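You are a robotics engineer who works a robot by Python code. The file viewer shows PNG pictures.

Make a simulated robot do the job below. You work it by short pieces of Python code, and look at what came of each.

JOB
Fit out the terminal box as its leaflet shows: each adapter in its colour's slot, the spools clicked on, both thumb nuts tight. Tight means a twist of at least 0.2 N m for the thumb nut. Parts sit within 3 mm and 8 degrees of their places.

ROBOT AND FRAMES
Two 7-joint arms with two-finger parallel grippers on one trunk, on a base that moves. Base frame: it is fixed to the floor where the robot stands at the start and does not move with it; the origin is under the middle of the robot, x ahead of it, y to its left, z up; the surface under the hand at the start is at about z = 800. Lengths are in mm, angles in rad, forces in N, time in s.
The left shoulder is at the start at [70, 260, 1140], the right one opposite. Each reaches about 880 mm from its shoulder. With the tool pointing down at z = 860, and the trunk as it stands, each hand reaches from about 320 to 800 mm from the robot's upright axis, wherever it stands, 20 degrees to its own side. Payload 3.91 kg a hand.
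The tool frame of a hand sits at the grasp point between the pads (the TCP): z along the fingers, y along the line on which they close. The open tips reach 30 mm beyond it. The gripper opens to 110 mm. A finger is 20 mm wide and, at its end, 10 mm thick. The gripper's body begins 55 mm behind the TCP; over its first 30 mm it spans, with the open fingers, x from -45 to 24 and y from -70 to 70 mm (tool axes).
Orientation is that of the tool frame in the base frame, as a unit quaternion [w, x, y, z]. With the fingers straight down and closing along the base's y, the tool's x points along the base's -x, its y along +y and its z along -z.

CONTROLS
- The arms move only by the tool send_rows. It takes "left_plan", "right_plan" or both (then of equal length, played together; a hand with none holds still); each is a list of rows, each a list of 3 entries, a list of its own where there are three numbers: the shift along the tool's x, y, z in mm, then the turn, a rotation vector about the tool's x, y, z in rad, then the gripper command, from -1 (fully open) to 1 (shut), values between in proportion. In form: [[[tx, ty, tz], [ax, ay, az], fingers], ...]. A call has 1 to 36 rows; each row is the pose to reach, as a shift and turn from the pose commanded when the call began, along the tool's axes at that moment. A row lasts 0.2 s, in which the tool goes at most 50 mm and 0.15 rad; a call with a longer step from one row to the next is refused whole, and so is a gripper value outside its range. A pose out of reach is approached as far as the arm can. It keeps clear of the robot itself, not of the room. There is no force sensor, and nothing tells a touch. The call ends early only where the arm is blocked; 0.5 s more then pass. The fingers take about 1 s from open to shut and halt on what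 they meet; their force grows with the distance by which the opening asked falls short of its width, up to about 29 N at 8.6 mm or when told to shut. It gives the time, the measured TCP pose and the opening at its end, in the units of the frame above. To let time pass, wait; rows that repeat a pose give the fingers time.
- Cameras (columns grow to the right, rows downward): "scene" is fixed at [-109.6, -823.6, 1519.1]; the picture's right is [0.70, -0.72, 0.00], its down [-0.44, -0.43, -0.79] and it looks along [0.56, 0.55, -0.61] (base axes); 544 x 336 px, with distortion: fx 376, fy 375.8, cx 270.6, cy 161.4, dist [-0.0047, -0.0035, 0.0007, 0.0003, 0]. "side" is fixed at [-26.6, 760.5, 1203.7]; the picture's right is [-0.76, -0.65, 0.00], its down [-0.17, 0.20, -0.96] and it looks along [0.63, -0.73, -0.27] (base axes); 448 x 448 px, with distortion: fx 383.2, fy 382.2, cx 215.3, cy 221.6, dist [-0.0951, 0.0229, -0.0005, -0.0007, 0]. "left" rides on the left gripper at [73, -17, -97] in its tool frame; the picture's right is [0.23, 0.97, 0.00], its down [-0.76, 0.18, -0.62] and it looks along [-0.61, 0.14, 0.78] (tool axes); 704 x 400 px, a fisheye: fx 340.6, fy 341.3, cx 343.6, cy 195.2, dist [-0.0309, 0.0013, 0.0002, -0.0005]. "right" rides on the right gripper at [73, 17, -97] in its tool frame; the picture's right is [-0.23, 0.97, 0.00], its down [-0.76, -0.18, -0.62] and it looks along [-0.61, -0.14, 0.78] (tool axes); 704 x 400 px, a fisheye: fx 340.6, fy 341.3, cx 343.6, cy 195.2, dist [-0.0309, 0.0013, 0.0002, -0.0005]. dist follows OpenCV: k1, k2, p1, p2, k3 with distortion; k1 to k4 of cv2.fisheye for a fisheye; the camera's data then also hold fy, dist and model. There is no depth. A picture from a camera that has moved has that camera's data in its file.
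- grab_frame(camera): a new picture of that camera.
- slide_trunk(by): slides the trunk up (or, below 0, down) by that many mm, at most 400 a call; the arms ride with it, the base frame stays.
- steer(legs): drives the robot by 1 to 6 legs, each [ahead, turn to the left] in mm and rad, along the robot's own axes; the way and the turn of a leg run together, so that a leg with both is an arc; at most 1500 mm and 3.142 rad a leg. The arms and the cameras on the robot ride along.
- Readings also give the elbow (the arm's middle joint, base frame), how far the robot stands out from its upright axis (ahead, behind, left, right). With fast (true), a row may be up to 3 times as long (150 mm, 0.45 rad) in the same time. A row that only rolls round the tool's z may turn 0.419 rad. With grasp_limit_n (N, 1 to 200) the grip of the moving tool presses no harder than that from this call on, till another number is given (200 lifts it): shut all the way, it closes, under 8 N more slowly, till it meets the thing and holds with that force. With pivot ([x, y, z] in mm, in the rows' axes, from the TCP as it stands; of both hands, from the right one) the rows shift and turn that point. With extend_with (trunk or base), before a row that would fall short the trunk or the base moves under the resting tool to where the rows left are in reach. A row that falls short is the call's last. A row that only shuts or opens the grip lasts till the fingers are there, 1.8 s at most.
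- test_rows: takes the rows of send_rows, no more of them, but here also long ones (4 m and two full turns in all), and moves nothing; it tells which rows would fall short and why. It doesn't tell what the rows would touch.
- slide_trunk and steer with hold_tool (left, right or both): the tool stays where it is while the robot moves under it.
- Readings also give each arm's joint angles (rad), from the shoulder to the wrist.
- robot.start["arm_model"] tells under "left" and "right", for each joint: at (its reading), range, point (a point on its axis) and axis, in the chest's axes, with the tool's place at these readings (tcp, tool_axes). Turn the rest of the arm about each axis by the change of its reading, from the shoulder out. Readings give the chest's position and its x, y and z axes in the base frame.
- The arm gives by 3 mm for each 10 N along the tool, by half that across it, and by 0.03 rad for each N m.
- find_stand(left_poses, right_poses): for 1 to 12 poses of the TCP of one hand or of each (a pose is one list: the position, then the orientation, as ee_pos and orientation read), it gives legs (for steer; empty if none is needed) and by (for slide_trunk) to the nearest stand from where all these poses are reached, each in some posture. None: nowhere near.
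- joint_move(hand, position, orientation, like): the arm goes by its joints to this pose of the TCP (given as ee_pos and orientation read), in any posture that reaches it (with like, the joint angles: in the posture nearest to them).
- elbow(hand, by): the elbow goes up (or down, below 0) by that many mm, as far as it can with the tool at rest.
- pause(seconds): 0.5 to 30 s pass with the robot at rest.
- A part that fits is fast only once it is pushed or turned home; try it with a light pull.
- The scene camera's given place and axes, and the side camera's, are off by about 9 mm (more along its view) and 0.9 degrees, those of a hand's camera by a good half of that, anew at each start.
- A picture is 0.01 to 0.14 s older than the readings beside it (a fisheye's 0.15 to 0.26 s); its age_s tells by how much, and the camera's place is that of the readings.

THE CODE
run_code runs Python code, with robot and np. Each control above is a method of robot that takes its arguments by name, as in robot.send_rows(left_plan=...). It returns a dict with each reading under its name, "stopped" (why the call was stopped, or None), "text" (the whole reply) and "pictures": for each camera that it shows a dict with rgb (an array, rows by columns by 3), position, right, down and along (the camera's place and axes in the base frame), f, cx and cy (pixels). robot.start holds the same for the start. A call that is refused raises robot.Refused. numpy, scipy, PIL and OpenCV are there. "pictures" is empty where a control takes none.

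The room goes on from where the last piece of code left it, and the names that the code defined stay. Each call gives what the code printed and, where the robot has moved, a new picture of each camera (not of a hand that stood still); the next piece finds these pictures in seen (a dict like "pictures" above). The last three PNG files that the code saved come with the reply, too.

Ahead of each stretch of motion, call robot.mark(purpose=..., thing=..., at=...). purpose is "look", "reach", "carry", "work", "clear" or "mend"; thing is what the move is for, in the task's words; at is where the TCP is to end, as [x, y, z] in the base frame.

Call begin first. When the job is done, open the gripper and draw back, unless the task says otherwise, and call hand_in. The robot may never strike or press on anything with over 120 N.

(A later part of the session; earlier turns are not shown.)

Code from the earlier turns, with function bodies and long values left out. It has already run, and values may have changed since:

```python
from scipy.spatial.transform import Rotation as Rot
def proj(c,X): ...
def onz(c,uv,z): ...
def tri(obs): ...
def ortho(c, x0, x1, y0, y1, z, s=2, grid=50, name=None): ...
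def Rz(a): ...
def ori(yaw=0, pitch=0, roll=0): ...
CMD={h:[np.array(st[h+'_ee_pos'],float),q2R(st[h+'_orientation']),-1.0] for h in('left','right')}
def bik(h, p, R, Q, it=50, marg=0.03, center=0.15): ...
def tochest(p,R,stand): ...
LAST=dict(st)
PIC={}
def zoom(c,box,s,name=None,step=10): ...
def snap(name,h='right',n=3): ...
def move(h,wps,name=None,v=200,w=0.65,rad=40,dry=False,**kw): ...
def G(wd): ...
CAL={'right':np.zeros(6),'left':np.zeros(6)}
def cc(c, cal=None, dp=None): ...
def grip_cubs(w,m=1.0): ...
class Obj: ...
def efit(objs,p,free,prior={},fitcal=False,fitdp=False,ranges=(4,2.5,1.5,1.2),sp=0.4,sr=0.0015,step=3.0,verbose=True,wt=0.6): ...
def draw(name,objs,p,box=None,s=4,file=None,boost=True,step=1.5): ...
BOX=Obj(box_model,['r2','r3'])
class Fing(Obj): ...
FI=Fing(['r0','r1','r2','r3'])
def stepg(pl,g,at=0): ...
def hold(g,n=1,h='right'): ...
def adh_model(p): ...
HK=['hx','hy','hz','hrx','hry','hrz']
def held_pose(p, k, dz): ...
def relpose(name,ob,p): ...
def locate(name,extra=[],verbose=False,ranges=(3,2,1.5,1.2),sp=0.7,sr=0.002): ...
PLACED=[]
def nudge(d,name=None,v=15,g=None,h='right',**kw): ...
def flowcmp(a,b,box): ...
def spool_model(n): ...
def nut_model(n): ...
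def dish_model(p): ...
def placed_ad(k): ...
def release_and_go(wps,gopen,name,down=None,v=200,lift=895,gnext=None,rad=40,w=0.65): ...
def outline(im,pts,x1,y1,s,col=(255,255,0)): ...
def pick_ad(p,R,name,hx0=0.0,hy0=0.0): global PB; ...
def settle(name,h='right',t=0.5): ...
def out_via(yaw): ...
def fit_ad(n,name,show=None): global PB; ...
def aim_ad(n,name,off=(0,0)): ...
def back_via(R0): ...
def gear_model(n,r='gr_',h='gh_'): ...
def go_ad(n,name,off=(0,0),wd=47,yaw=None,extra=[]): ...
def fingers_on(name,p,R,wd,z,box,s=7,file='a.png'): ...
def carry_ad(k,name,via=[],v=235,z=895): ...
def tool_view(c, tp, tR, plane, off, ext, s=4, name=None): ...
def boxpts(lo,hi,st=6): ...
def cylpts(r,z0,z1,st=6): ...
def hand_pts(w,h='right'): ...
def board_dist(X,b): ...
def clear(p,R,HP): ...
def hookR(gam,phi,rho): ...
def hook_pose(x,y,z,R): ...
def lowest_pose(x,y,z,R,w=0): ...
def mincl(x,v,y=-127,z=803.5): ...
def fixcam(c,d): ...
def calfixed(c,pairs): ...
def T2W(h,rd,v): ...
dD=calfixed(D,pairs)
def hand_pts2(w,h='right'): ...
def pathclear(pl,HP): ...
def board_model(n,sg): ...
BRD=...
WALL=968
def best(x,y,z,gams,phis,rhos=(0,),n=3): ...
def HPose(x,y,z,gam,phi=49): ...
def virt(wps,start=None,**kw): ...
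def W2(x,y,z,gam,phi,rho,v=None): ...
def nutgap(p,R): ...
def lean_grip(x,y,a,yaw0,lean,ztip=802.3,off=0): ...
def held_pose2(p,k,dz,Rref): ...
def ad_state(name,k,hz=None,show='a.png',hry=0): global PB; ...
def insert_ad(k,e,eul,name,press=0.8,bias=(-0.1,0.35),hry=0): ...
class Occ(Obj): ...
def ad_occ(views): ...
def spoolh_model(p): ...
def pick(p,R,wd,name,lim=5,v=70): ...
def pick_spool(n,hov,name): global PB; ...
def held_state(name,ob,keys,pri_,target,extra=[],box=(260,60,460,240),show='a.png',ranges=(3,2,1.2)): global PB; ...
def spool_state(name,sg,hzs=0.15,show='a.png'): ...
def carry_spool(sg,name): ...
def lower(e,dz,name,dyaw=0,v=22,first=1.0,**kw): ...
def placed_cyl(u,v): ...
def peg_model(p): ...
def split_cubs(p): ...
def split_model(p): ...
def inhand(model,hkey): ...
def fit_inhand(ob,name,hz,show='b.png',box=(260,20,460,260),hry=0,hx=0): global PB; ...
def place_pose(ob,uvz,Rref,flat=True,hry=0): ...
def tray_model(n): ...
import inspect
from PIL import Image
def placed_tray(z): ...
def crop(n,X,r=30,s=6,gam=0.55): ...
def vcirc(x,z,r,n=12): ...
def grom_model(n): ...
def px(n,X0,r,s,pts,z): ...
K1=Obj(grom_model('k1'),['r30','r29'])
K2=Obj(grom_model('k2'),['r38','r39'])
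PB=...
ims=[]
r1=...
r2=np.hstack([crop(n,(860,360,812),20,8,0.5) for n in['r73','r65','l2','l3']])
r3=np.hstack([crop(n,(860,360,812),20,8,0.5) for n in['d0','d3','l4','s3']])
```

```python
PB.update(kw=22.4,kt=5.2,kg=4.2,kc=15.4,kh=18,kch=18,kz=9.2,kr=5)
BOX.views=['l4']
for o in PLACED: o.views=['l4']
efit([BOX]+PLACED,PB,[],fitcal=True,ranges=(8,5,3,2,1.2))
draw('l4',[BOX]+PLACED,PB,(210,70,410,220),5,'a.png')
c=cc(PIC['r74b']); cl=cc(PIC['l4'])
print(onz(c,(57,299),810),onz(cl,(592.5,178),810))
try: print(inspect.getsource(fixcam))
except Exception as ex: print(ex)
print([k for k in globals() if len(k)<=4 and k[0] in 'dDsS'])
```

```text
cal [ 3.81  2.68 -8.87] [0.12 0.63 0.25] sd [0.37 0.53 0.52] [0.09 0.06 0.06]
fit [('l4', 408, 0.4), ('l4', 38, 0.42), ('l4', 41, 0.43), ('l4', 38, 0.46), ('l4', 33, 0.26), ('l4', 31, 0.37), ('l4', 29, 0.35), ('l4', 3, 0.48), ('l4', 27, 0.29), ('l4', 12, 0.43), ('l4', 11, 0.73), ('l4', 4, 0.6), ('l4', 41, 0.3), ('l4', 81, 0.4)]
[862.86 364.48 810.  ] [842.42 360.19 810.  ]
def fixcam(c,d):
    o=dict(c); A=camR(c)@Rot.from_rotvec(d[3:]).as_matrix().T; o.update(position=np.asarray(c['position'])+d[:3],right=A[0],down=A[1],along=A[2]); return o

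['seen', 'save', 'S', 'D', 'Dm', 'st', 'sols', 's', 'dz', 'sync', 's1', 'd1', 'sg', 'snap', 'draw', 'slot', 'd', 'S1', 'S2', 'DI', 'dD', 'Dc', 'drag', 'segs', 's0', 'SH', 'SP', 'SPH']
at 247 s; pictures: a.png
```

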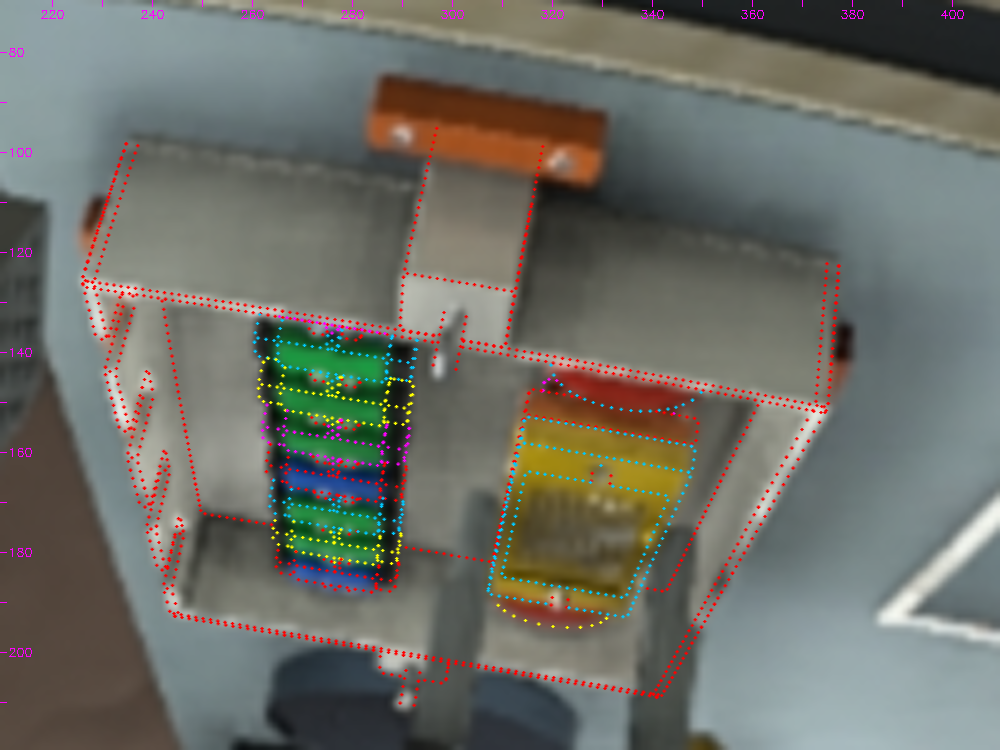

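```python
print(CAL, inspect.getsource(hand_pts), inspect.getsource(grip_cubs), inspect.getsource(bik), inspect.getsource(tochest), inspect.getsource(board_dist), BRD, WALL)
FL=Fing(['l4'])
BOX.views=['l4']
for o in PLACED: o.views=['l4']
efit([BOX,FL]+PLACED,PB,[],fitcal=True,fitdp=['l4'],ranges=(6,4,3,2,1.2),sp=0.8,sr=0.003)
draw('l4',[FL,BOX],PB,(100,80,560,300),3,'a.png')
c=cc(PIC['r74b']); cl=cc(PIC['l4']); Dc=fixcam(PIC['d0'],dD)
def cpx(n,X0,r,s,a,b):
    u,v=proj(cc(PIC[n]),np.array([X0],float))[0]; return (int(u)-r+(a+.5)/s-.5,int(v)-r+(b+.5)/s-.5)
o1=cpx('r74b',(860,360,812),20,8,1218-960,170); o3=cpx('d0',(860,360,812),20,8,171,805-640)
o2=(590.0,177.3)
print(o1,o3,tri([(c,o1),(cl,o2),(Dc,o3)]),tri([(c,o1),(Dc,o3)]))
zoom(PIC['l4'],(570,158,615,198),12,'b.png');
```

```text
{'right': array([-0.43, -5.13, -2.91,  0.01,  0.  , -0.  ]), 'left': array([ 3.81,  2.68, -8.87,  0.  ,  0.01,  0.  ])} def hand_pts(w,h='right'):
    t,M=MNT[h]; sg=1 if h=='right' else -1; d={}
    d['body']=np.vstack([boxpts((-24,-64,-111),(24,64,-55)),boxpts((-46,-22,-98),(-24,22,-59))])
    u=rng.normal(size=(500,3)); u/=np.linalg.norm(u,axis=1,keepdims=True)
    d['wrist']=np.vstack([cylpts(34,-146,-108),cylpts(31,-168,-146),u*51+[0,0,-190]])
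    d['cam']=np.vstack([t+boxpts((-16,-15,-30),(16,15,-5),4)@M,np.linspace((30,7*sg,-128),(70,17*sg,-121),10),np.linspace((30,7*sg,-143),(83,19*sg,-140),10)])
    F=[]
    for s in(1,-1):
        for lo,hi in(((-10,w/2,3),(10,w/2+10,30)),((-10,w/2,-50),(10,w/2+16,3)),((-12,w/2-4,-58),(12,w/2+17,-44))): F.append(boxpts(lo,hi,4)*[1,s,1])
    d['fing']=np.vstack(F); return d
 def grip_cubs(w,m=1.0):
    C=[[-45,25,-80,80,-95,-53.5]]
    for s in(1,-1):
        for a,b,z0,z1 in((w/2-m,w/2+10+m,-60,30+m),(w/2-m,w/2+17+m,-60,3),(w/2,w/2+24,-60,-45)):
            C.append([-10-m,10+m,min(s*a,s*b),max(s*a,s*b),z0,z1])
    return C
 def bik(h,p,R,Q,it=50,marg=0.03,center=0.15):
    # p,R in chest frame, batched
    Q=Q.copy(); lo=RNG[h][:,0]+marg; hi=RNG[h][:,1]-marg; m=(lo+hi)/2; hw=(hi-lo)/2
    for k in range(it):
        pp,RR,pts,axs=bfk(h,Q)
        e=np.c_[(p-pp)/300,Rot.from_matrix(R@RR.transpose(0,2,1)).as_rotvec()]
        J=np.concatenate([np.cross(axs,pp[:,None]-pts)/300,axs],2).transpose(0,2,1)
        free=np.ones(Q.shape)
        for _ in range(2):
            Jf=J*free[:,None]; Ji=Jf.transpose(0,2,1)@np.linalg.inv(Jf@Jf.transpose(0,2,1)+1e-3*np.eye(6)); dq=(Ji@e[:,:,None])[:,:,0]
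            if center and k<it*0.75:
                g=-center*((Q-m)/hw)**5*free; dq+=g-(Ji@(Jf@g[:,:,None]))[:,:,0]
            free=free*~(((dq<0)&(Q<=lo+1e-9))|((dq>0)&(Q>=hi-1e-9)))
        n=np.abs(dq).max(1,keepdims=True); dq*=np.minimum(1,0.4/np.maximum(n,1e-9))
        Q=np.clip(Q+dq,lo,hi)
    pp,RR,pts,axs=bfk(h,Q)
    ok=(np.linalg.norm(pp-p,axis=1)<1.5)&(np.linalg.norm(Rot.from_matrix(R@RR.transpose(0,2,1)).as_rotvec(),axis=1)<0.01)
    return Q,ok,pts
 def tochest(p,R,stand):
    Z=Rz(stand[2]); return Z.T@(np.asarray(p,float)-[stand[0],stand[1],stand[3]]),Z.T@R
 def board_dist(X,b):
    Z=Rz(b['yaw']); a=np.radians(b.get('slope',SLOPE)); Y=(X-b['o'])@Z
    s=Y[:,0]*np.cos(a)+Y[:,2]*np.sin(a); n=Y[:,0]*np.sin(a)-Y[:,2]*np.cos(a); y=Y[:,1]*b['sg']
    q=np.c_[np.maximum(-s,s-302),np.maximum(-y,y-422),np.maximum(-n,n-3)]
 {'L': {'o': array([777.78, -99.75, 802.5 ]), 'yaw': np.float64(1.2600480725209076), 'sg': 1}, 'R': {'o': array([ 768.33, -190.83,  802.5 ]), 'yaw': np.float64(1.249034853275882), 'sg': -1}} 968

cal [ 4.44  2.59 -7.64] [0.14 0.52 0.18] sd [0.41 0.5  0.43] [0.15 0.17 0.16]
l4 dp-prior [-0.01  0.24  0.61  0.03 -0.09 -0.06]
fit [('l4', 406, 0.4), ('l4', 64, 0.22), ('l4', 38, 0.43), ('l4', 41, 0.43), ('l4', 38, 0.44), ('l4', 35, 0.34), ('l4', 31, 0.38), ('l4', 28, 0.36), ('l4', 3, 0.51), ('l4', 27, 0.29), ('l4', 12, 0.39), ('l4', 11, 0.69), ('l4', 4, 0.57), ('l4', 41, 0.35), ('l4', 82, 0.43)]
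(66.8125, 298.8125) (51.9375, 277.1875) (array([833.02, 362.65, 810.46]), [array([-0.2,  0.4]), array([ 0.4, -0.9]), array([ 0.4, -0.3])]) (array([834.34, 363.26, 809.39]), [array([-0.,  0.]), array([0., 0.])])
at 247 s; pictures: a.png, b.png
```

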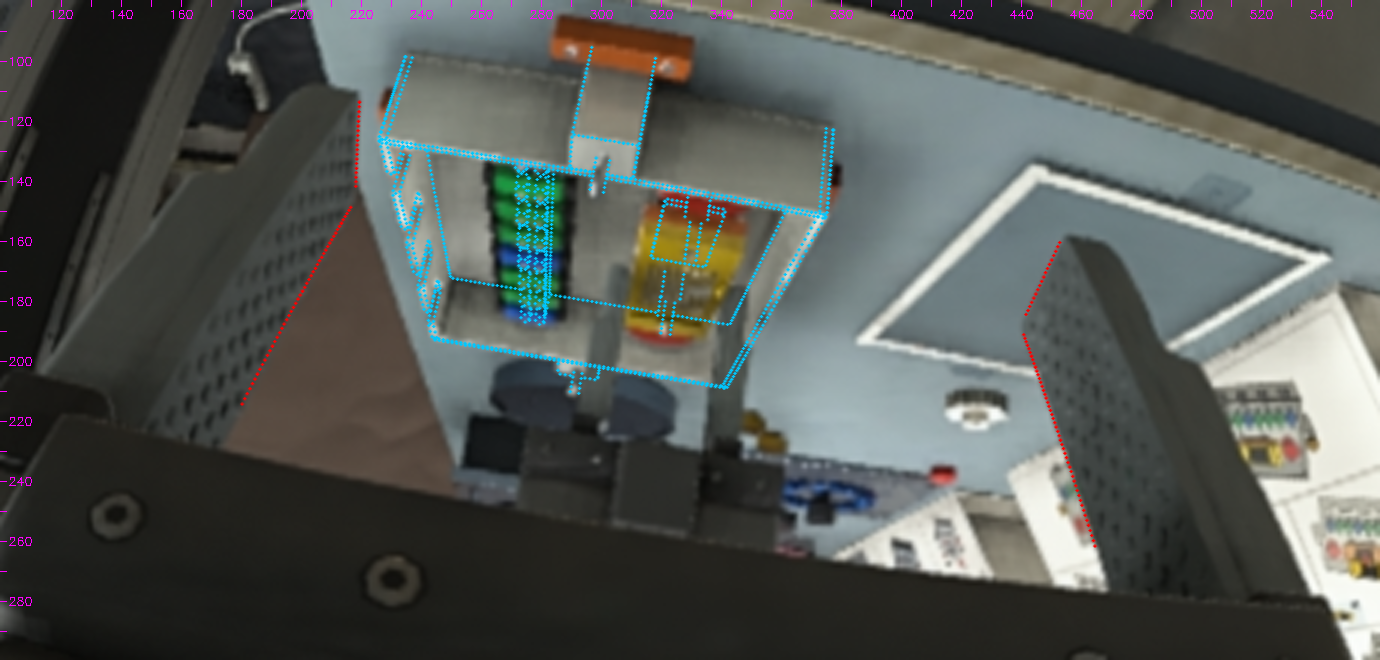

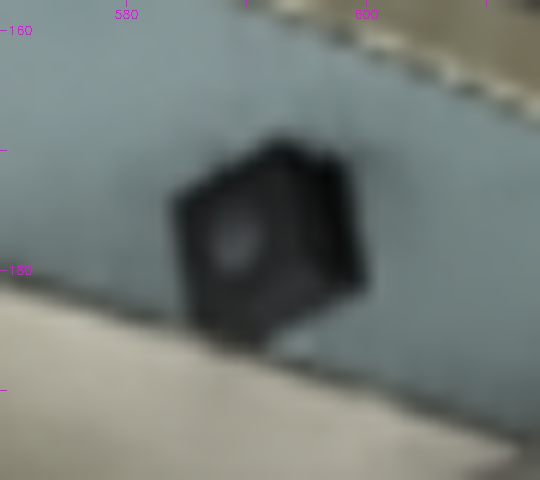

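```python
PIC['d0c']=dict(Dc,h=None)
best=None
for a0 in(-15,0,15):
    PB.update(k4x=841,k4y=363,k4a=a0)
    K4=Obj(grom_model('k4'),['r74b','r73','r65','l4','d0c'])
    q=efit([K4],PB,['k4x','k4y','k4a'],prior={'k4a':(a0,30)},ranges=(3,2,1.5,1.2),step=0.8)
PB=q
ims=[]
for n in['r74b','r65','l4','d0c']:
    c=cc(PIC[n]); u,v=proj(c,np.array([[PB['k4x'],PB['k4y'],811]]))[0].astype(int)
    im=draw(n,[K4],PB,(u-16,v-16,u+16,v+16),10,step=1.0); ims.append((255*(im/255.)**0.55).astype(np.uint8))
top=np.hstack(ims)
# scene: fit the two known ones for the local offset
PB.update(k1x=456.3,k1y=-532.9,k1a=8.8,k2x=415.3,k2y=-629.2,k2a=31)
S3=PIC['s3']; ims=[]
for k,ini in(('k1',(456.3,-532.9,9)),('k2',(415.3,-629.2,31)),('k3',(345,-397,90)),('k3',(345,-397,75))):
    q=dict(PB); q.update({k+'x':ini[0],k+'y':ini[1],k+'a':ini[2]}); ob=Obj(grom_model(k),['s3'])
    if k!='k3': q[k+'x']+=3; q[k+'y']-=9
    else: q[k+'x']+=1; q[k+'y']-=7
    q=efit([ob],q,[k+'x',k+'y',k+'a'],prior={k+'a':(ini[2],30)},ranges=(3,2,1.5,1.2),step=0.7)
    u,v=proj(S3,np.array([[q[k+'x'],q[k+'y'],811]]))[0].astype(int)
    im=draw('s3',[ob],q,(u-16,v-16,u+16,v+16),10,step=1.0); ims.append((255*(im/255.)**0.55).astype(np.uint8))
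Image.fromarray(np.vstack([top,np.hstack(ims)])).save('a.png')
zoom(S3,(200,110,420,300),5,'b.png');
```

```text
k4x=842.89(0.19) k4y=363.24(0.17) k4a=-20.46(1.08)
fit [('r74b', 176, 0.38), ('r73', 167, 0.39), ('r65', 178, 0.37), ('l4', 120, 0.68), ('d0c', 105, 0.66)]
k4x=843.44(0.17) k4y=363.57(0.14) k4a=-2.77(0.84)
fit [('r74b', 182, 0.39), ('r73', 174, 0.39), ('r65', 191, 0.35), ('l4', 115, 0.73), ('d0c', 99, 0.41)]
k4x=845.89(0.17) k4y=362.49(0.10) k4a=24.20(0.73)
fit [('r74b', 202, 0.39), ('r73', 186, 0.29), ('r65', 194, 0.41), ('l4', 102, 0.48), ('d0c', 96, 0.43)]
k1x=456.28(0.28) k1y=-538.52(0.30) k1a=9.88(2.09)
fit [('s3', 112, 0.14)]
k2x=415.19(0.22) k2y=-633.92(0.21) k2a=27.86(1.53)
fit [('s3', 143, 0.16)]
k3x=341.29(0.52) k3y=-402.45(0.36) k3a=94.91(2.07)
fit [('s3', 104, 0.31)]
k3x=338.16(0.51) k3y=-405.54(0.31) k3a=79.35(2.56)
fit [('s3', 97, 0.24)]
at 247 s; pictures: a.png, b.png
```

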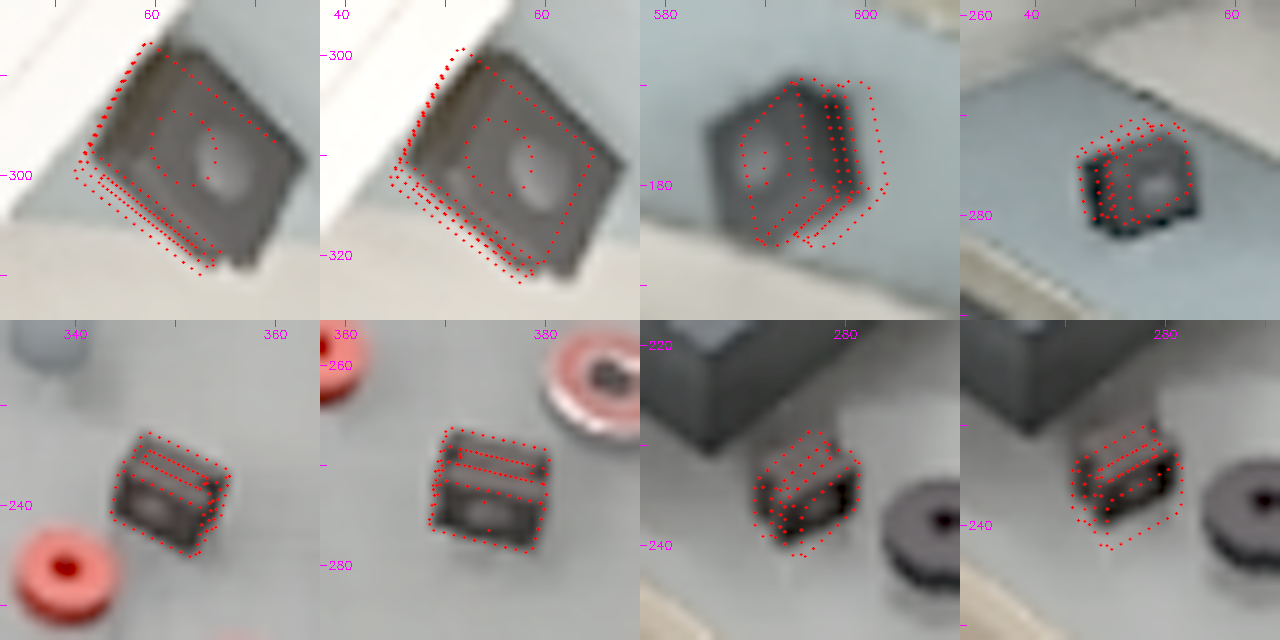

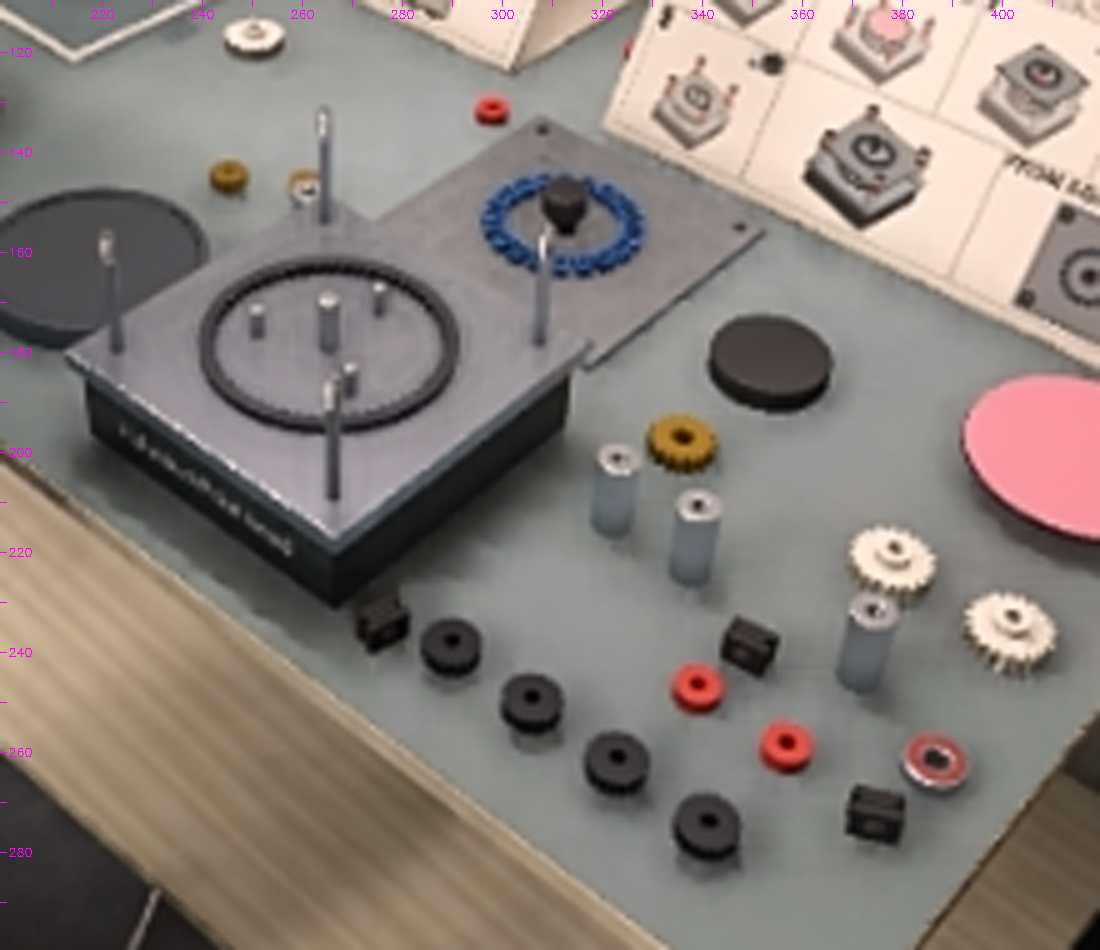

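```python
def ov(name,k,wd,s=6,r=50):
    c=cc(PIC[name]); x,y=PB[k+'x'],PB[k+'y']; x0,x1,y0,y1=round(x-r),round(x+r),round(y-r),round(y+r); im=ortho(c,x0,x1,y0,y1,808,s,10); R=ori(90+PB[k+'a'])
    for sg in(1,-1): outline(im,[(np.array([x,y,0])+R@[b,sg*a,0])[:2] for a,b in((wd/2,-10),(wd/2+10,-10),(wd/2+10,10),(wd/2,10))],x1,y1,s)
    return im
Image.fromarray(np.hstack([ov('r29','k1',24),ov('r38','k2',24)])).save('a.png')
off=np.array([0,5.3,0])
for nm,uv,z in[('foot1',(290,237.5),819),('foot1b',(290,241),801),('basecorner',(266.5,230.5),801),('plate',(266.5,217),866),('plate_far',(317.5,177.5),866),('postbase',(266.3,209),866),('basefar',(313.5,192),801),('baseleft',(218,196.5),801),('plateleft',(213,180.5),866)]:
    print(nm,onz(S3,uv,z)+off)
```

```text
foot1 [ 352.92 -431.83  819.  ]
foot1b [ 356.59 -429.29  801.  ]
basecorner [ 340.45 -364.4   801.  ]
plate [ 329.68 -375.72  866.  ]
plate_far [ 527.87 -371.41  866.  ]
postbase [ 348.22 -356.62  866.  ]
basefar [ 534.07 -358.43  801.  ]
baseleft [ 334.56 -180.51  801.  ]
plateleft [ 324.49 -180.74  866.  ]
at 247 s; pictures: a.png
```

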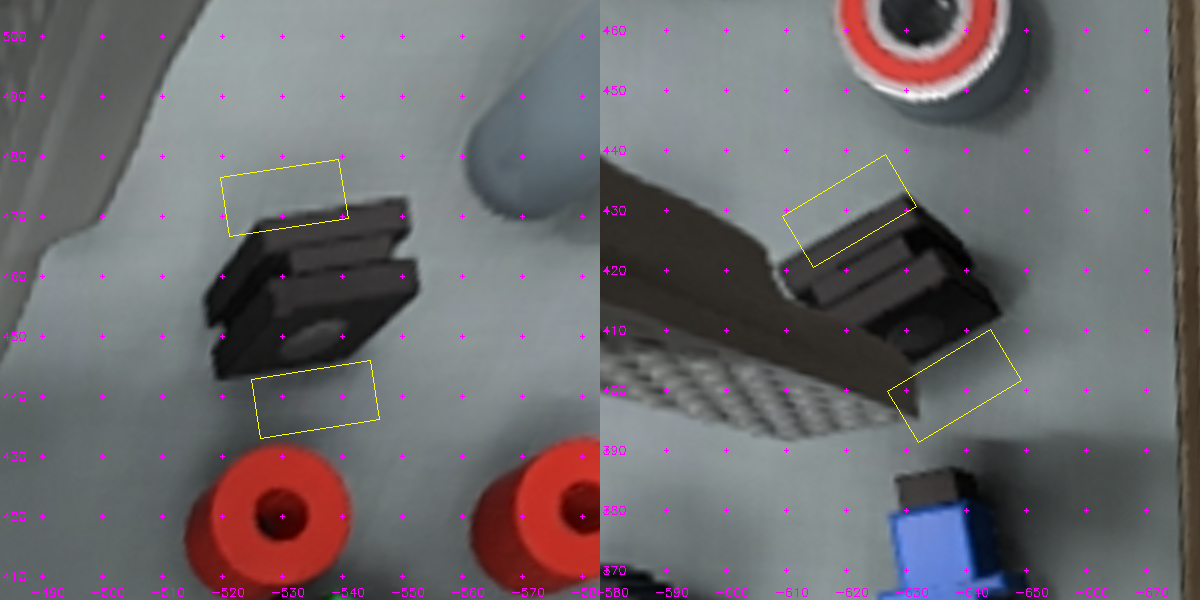

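```python
R=ori(90+PB['k1a']); tgt=[PB['k1x'],PB['k1y'],902]
robot.mark(purpose='reach',thing='grommet',at=[PB['k1x'],PB['k1y'],837])
release_and_go(out_via(98.8)+[((575,-490,925),R,0),(tgt,R,0,160)],G(51),None,down=[0.3,-0.4,-0.5],v=240,gnext=G(22))
settle('r75')
K1.views=['r75']
PB=efit([K1],PB,['k1x','k1y','k1a'],ranges=(3,2,1.2),step=0.8)
u,v=proj(cc(PIC['r75']),np.array([[PB['k1x'],PB['k1y'],811]]))[0].astype(int)
draw('r75',[K1],PB,(u-40,v-40,u+40,v+40),7,'a.png')
Image.fromarray(crop('r75',(341,-397,812),50,7,0.55)).save('b.png')
```

```text
right t 252.9 stop None p [ 455.8 -533.   900.1] dp [-0.5 -0.1 -1.9] drot(deg) [ 0.01 -0.16 -0.04] w 22.3 q [1.562, 2.182, -1.997, 1.735, -1.138, -0.066, 0.009] elb [241.3, -547.7, 1265.5] chest [1.0, 1.5, 1279.0]
k1x=455.95(0.03) k1y=-532.17(0.06) k1a=7.94(0.25)
fit [('r75', 446, 0.34)]
at 253 s; pictures: scene, right, side, a.png, b.png
```

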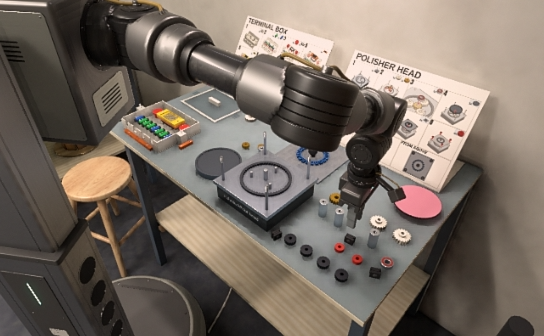

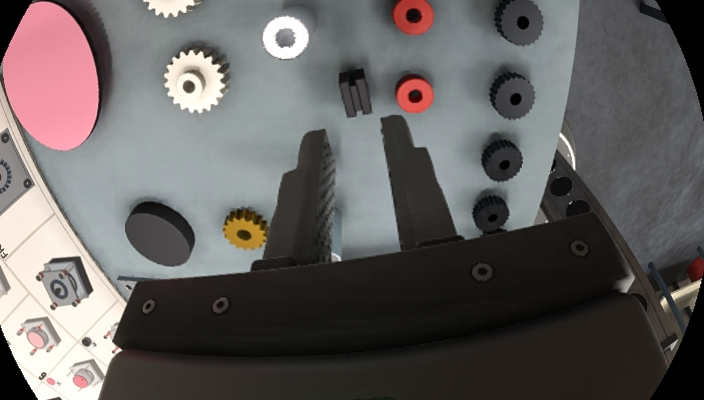

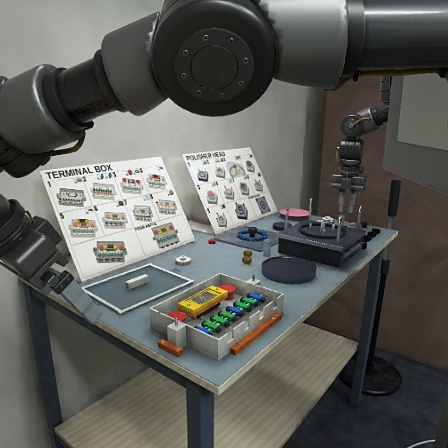

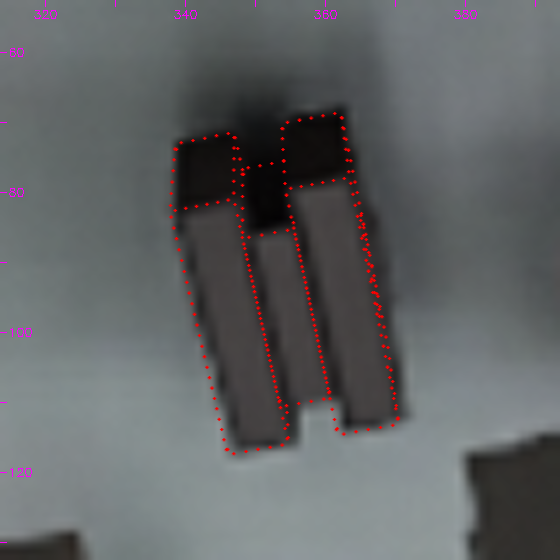

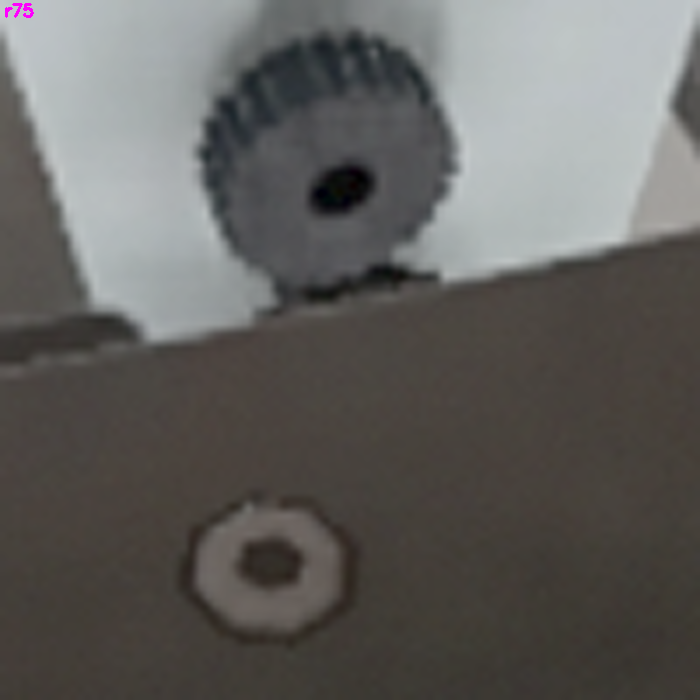

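```python
err=cc(PIC['r75'])['tp']-PIC['r75']['cmd'][0]; print(err)
p=[PB['k1x']-err[0]+0.2,PB['k1y']-err[1],837.3]
zt=pick(p,ori(90+8.3),7,'r76',lim=10,v=110)
print(zt)
obK=Obj(inhand(grom_model('k1'),lambda p:p['kh']),[],'tool')
PB.update(hx=0,hy=0.2,hz=zt-PB['z0']-PB['kh'],hrx=0,hry=0,hrz=0); obK.views=['r76']
PB=efit([obK],PB,HK,{'hz':(PB['hz'],0.25),'hrx':(0,0.3),'hry':(0,0.3)},ranges=(4,3,2,1.2),step=0.8)
im=draw('r76',[obK],PB,(310,100,410,200),8,step=2.0); Image.fromarray((255*(im/255.)**0.55).astype(np.uint8)).save('a.png')
```

```text
[-0.39  0.01 -1.12]
right t 255.6 stop None p [ 456.8 -532.6  836.8] dp [ 0.26 -0.42 -0.5 ] drot(deg) [0.   0.   0.14] w 14.3 q [1.686, 2.126, -2.262, 1.625, -0.981, -0.091, -0.026] elb [264.0, -545.5, 1234.1] chest [1.2, 0.4, 1275.6]
836.8951736624757
hx=-0.49(0.17) hy=0.52(0.04) hz=17.67(0.24) hrx=0.39(0.25) hry=0.04(0.27) hrz=0.28(0.26)
fit [('r76', 326, 0.32)]
at 256 s; pictures: scene, right, side, a.png
```

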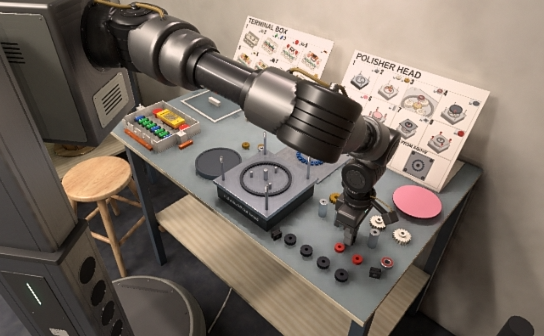

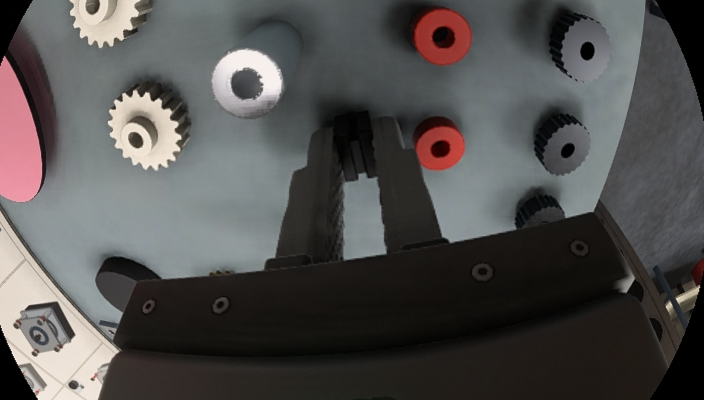

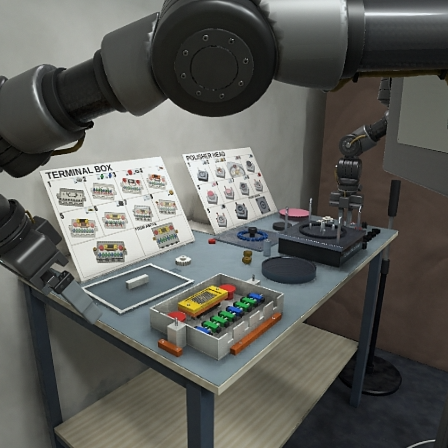

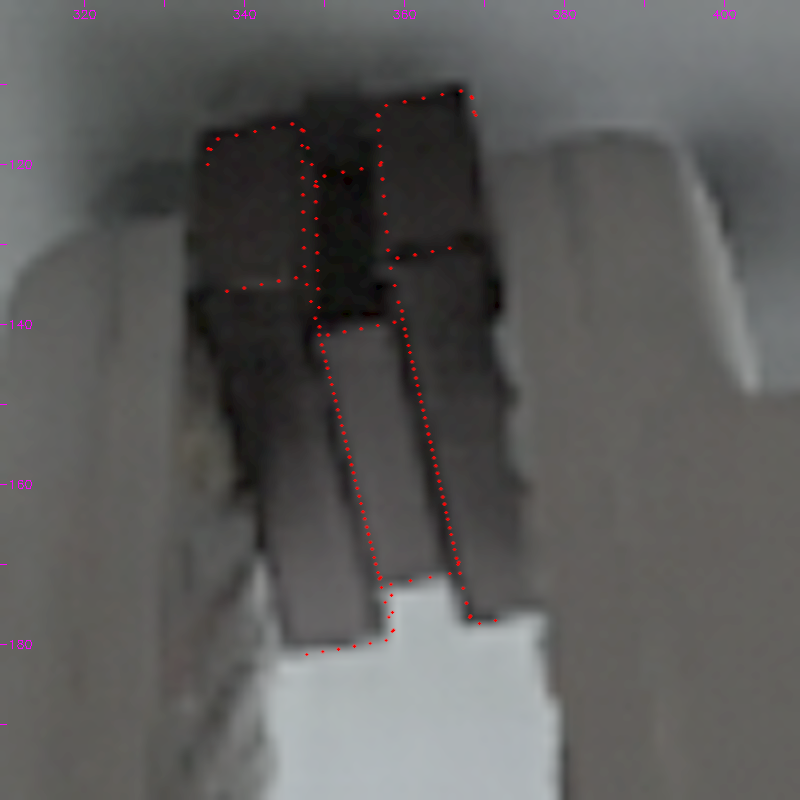

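```python
PB['hy']=0.2; UW=-(PB['hu']-PB['tw']/2)
p,R=place_pose(obK,(UW,25,846),ori(91)); print(p)
robot.mark(purpose='carry',thing='grommet',at=[float(p[0]),float(p[1]),float(p[2]-23)])
c0,R0,g=CMD['right']
move('right',[((c0[0],c0[1],905),R0,g,150),((575,-480,925),R0,g)]+[(a,b,g) for a,b in back_via(R0)]+[((p[0]+20,p[1]-10,905),R,g),(p+[0,0,12],R,g,150),(p,R,g,80)],v=240)
settle('r77')
def held_grom(name,ob,v,z,hry=0,show='a.png',keys=['hx','hz','hry','hy'],sz=0.15,box=(290,60,430,200),s=7):
    global PB
    ob.views=[name]; PB=efit([ob],PB,keys,{'hz':(PB['hz'],sz),'hry':(hry,1.0),'hy':(0.2,0.05)},ranges=(2.5,1.8,1.2),step=0.8,verbose=False)
    locate(name,[ob]+PLACED)
    t,R,c=relpose(name,ob,PB); e=t-np.array([UW,v,z]); eul=Rot.from_matrix(R).as_euler('ZYX',degrees=True); eul[0]=(eul[0]+90)%180-90
    print('in hand',np.array([PB[a] for a in HK]),'| off',e,'angles',eul,'| tool-cmd',c['tp']-CMD[PIC[name]['h']][0])
    if show:
        im=draw(name,[BOX,ob]+PLACED,PB,box,s,step=2.5); Image.fromarray((255*(im/255.)**0.7).astype(np.uint8)).save(show)
    return e,eul
PB.update(hrx=0,hrz=0)
e,eul=held_grom('r77',obK,25,846)
```

```text
[323.8  248.98 881.67]
right t 261.8 stop None p [324.3 250.6 883.1] dp [0.5  1.62 1.43] drot(deg) [0.   0.   0.21] w 14.3 q [1.494, -0.082, -1.96, 1.707, -1.201, -0.126, 2.379] elb [474.9, 98.1, 1237.6] chest [0.1, -0.2, 1277.4]
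in hand [-0.43  0.22 17.51  0.    2.81  0.  ] | off [-0.5   0.32  0.64] angles [ 0.39 -0.11  2.74] | tool-cmd [-0.44  1.21  0.46]
at 262 s; pictures: scene, right, side, a.png
```

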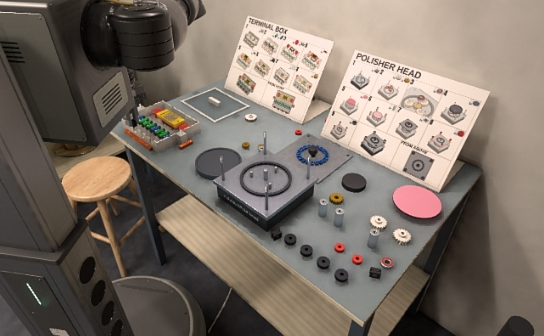

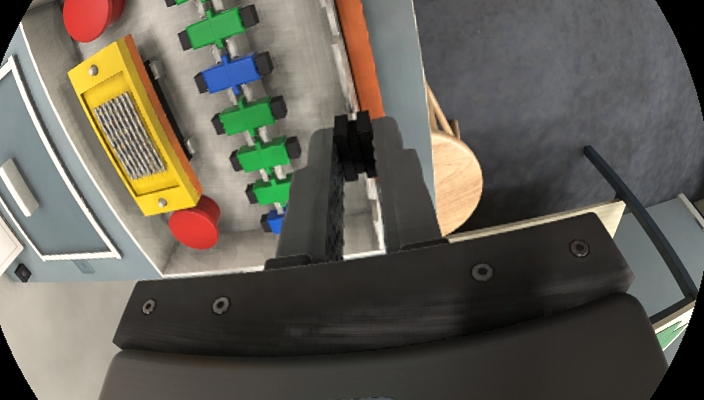

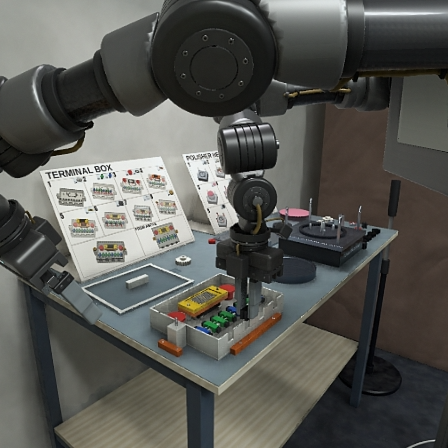

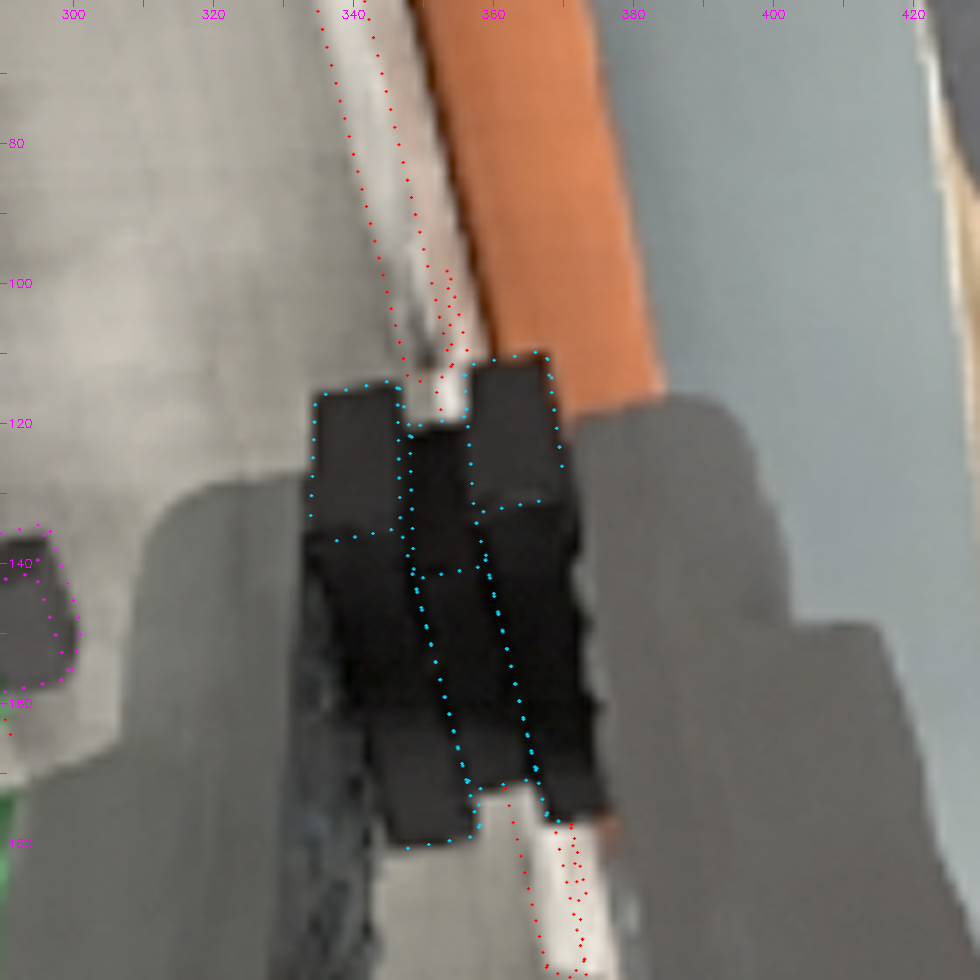

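```python
def inhand_b(model):
    return inhand(model,lambda p:0.0)
obKb=Obj(inhand_b(grom_model('k1')),['r77','r76'],'tool')
q=dict(PB,hz=35.8,hry=0,hx=-0.5,hy=0.2)
K1.views=['r30','r75']
q=efit([obKb,K1],q,['hx','hz','kw','kh','kch','kc','kg','kt','k1x','k1y','k1a'],{'hz':(35.8,0.3)},ranges=(2,1.5,1.2),step=0.8,fitdp=['r30'])
im=draw('r77',[obKb],q,(320,95,400,195),9,step=2.5); a=(255*(im/255.)**0.6).astype(np.uint8)
im=zoom(PIC['r77'],(320,95,400,195),9); b=(255*(im/255.)**0.6).astype(np.uint8)
Image.fromarray(np.hstack([a,b])).save('a.png')
t,R,c=relpose('r77',obKb,q); print(t-[UW,25,846])
BOX.views=['r77']; draw('r77',[BOX],PB,(290,0,400,120),8,'b.png',step=3);
```

```text
hx=0.30(0.09) hz=35.05(0.16) kw=22.69(0.06) kh=18.24(0.08) kch=18.68(0.10) kc=15.83(0.10) kg=3.51(0.04) kt=5.74(0.03) k1x=455.58(0.03) k1y=-532.35(0.06) k1a=9.03(0.15)
r30 dp-prior [-0.89  0.59 -0.13  0.01  0.03 -0.03]
fit [('r77', 347, 0.32), ('r76', 370, 0.28), ('r30', 622, 0.26), ('r75', 439, 0.35)]
[-0.48  0.46  1.07]
at 262 s; pictures: a.png, b.png
```

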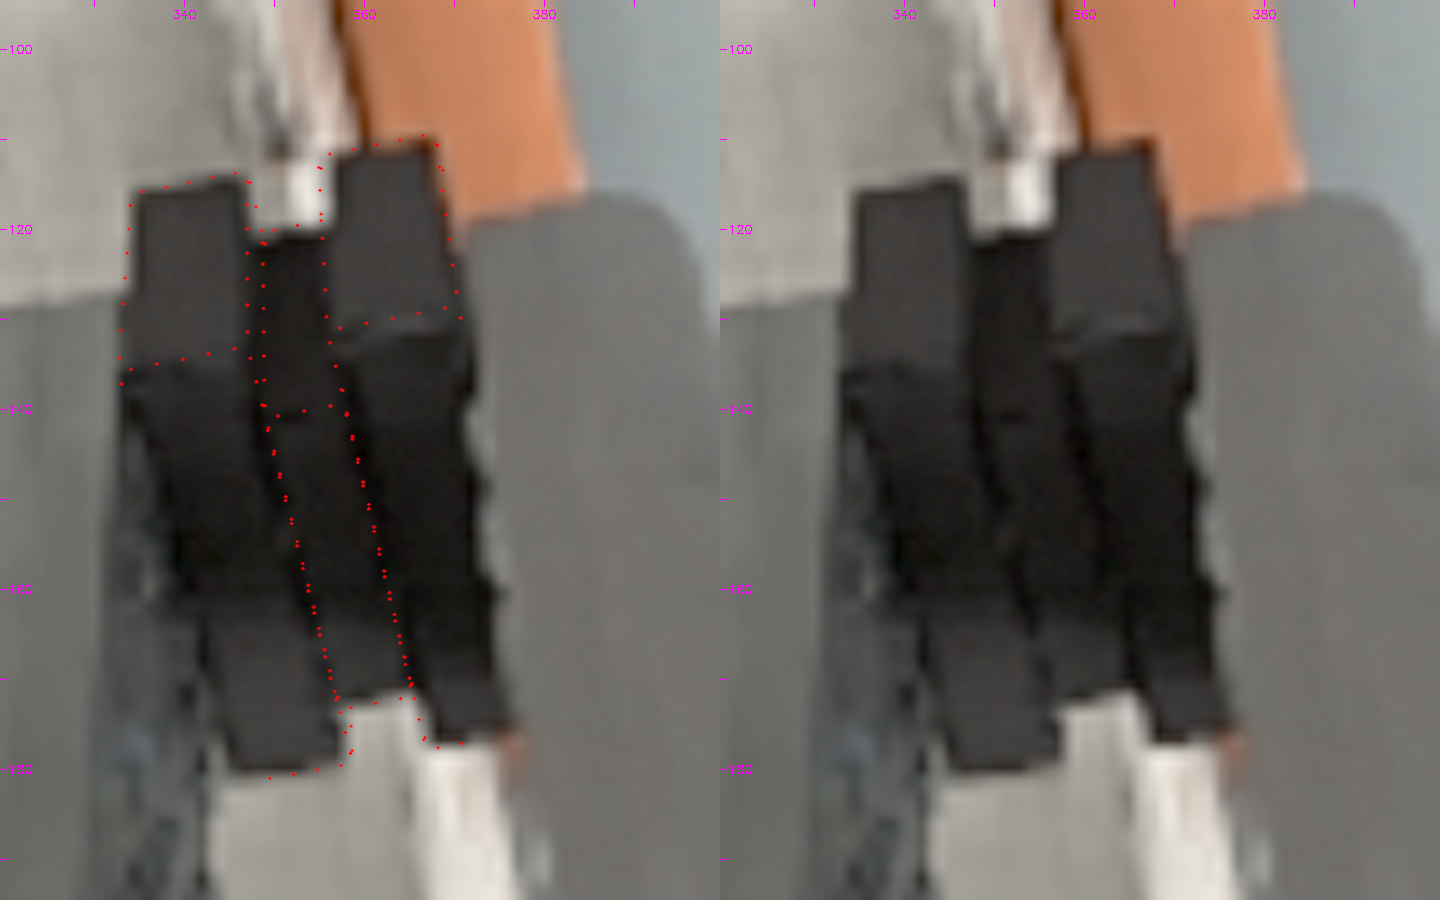

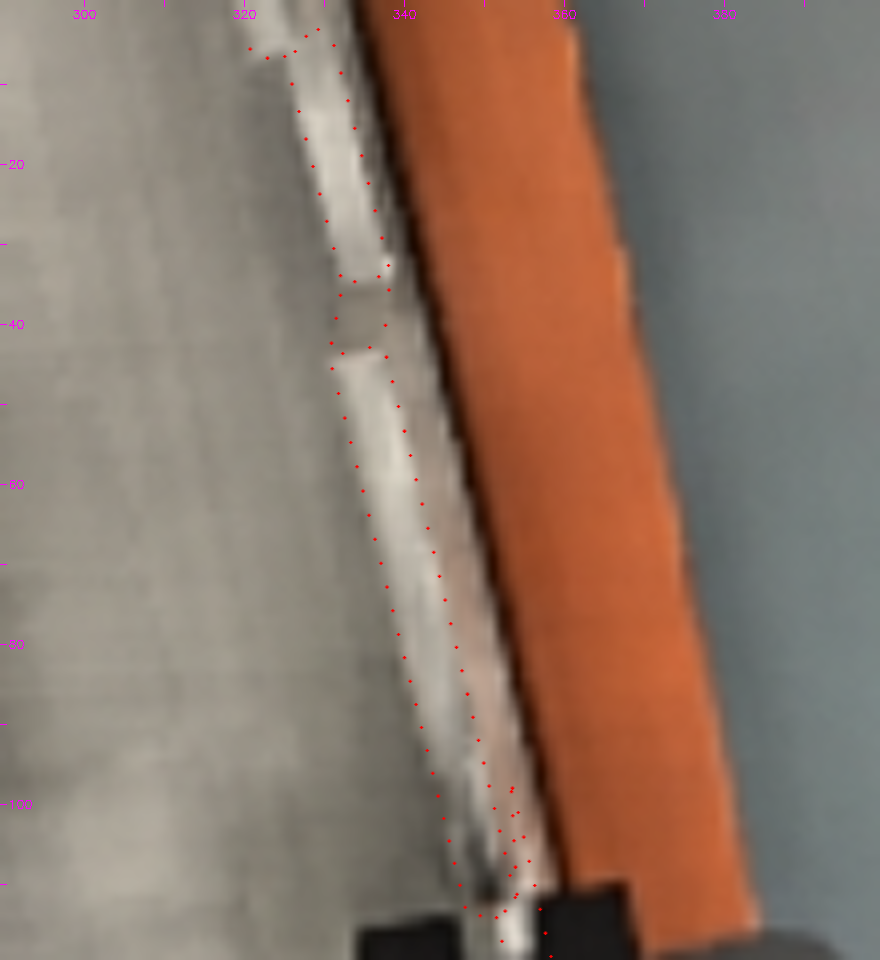

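```python
PB.update(kw=22.5,kh=18.2,kch=18.2,kc=15.6,kg=4.0,kt=5.3,hry=0,hx=-0.1,hz=17.4)
lower(np.array([-0.5,0.7]),9.5,'r78',dyaw=-0.3,v=14)
def held_grom(name,ob,v,z,hry=0,show='a.png',keys=['hx','hz'],sz=0.05,box=(290,60,430,200),s=7):
    global PB
    ob.views=[name]; PB=efit([ob],PB,keys,{'hz':(PB['hz'],sz),'hry':(hry,1.0),'hy':(0.2,0.05)},ranges=(2.5,1.8,1.2),step=0.8,verbose=False)
    locate(name,[ob]+PLACED)
    t,R,c=relpose(name,ob,PB); e=t-np.array([UW,v,z]); eul=Rot.from_matrix(R).as_euler('ZYX',degrees=True); eul[0]=(eul[0]+90)%180-90
    print('in hand',np.array([PB[a] for a in HK]),'| off',e,'angles',eul,'| tool-cmd',c['tp']-CMD[PIC[name]['h']][0])
    if show:
        im=draw(name,[BOX,ob]+PLACED,PB,box,s,step=2.5); Image.fromarray((255*(im/255.)**0.7).astype(np.uint8)).save(show)
    return e,eul
e,eul=held_grom('r78',obK,25,837.2)
```

```text
right t 263.6 stop None p [325.1 249.  876.2] dp [0.79 0.71 4.03] drot(deg) [ 0.24 -0.08  0.02] w 14.3 q [1.482, -0.077, -1.965, 1.696, -1.194, -0.136, 2.374] elb [478.2, 96.4, 1232.9] chest [-1.1, -0.8, 1277.3]
in hand [ 0.05  0.22 17.39  0.    0.    0.  ] | off [ 2.66 -0.52 -0.74] angles [ 0.13 -0.11 -0.07] | tool-cmd [ 2.23  0.72 -0.12]
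at 264 s; pictures: scene, right, side, a.png
```

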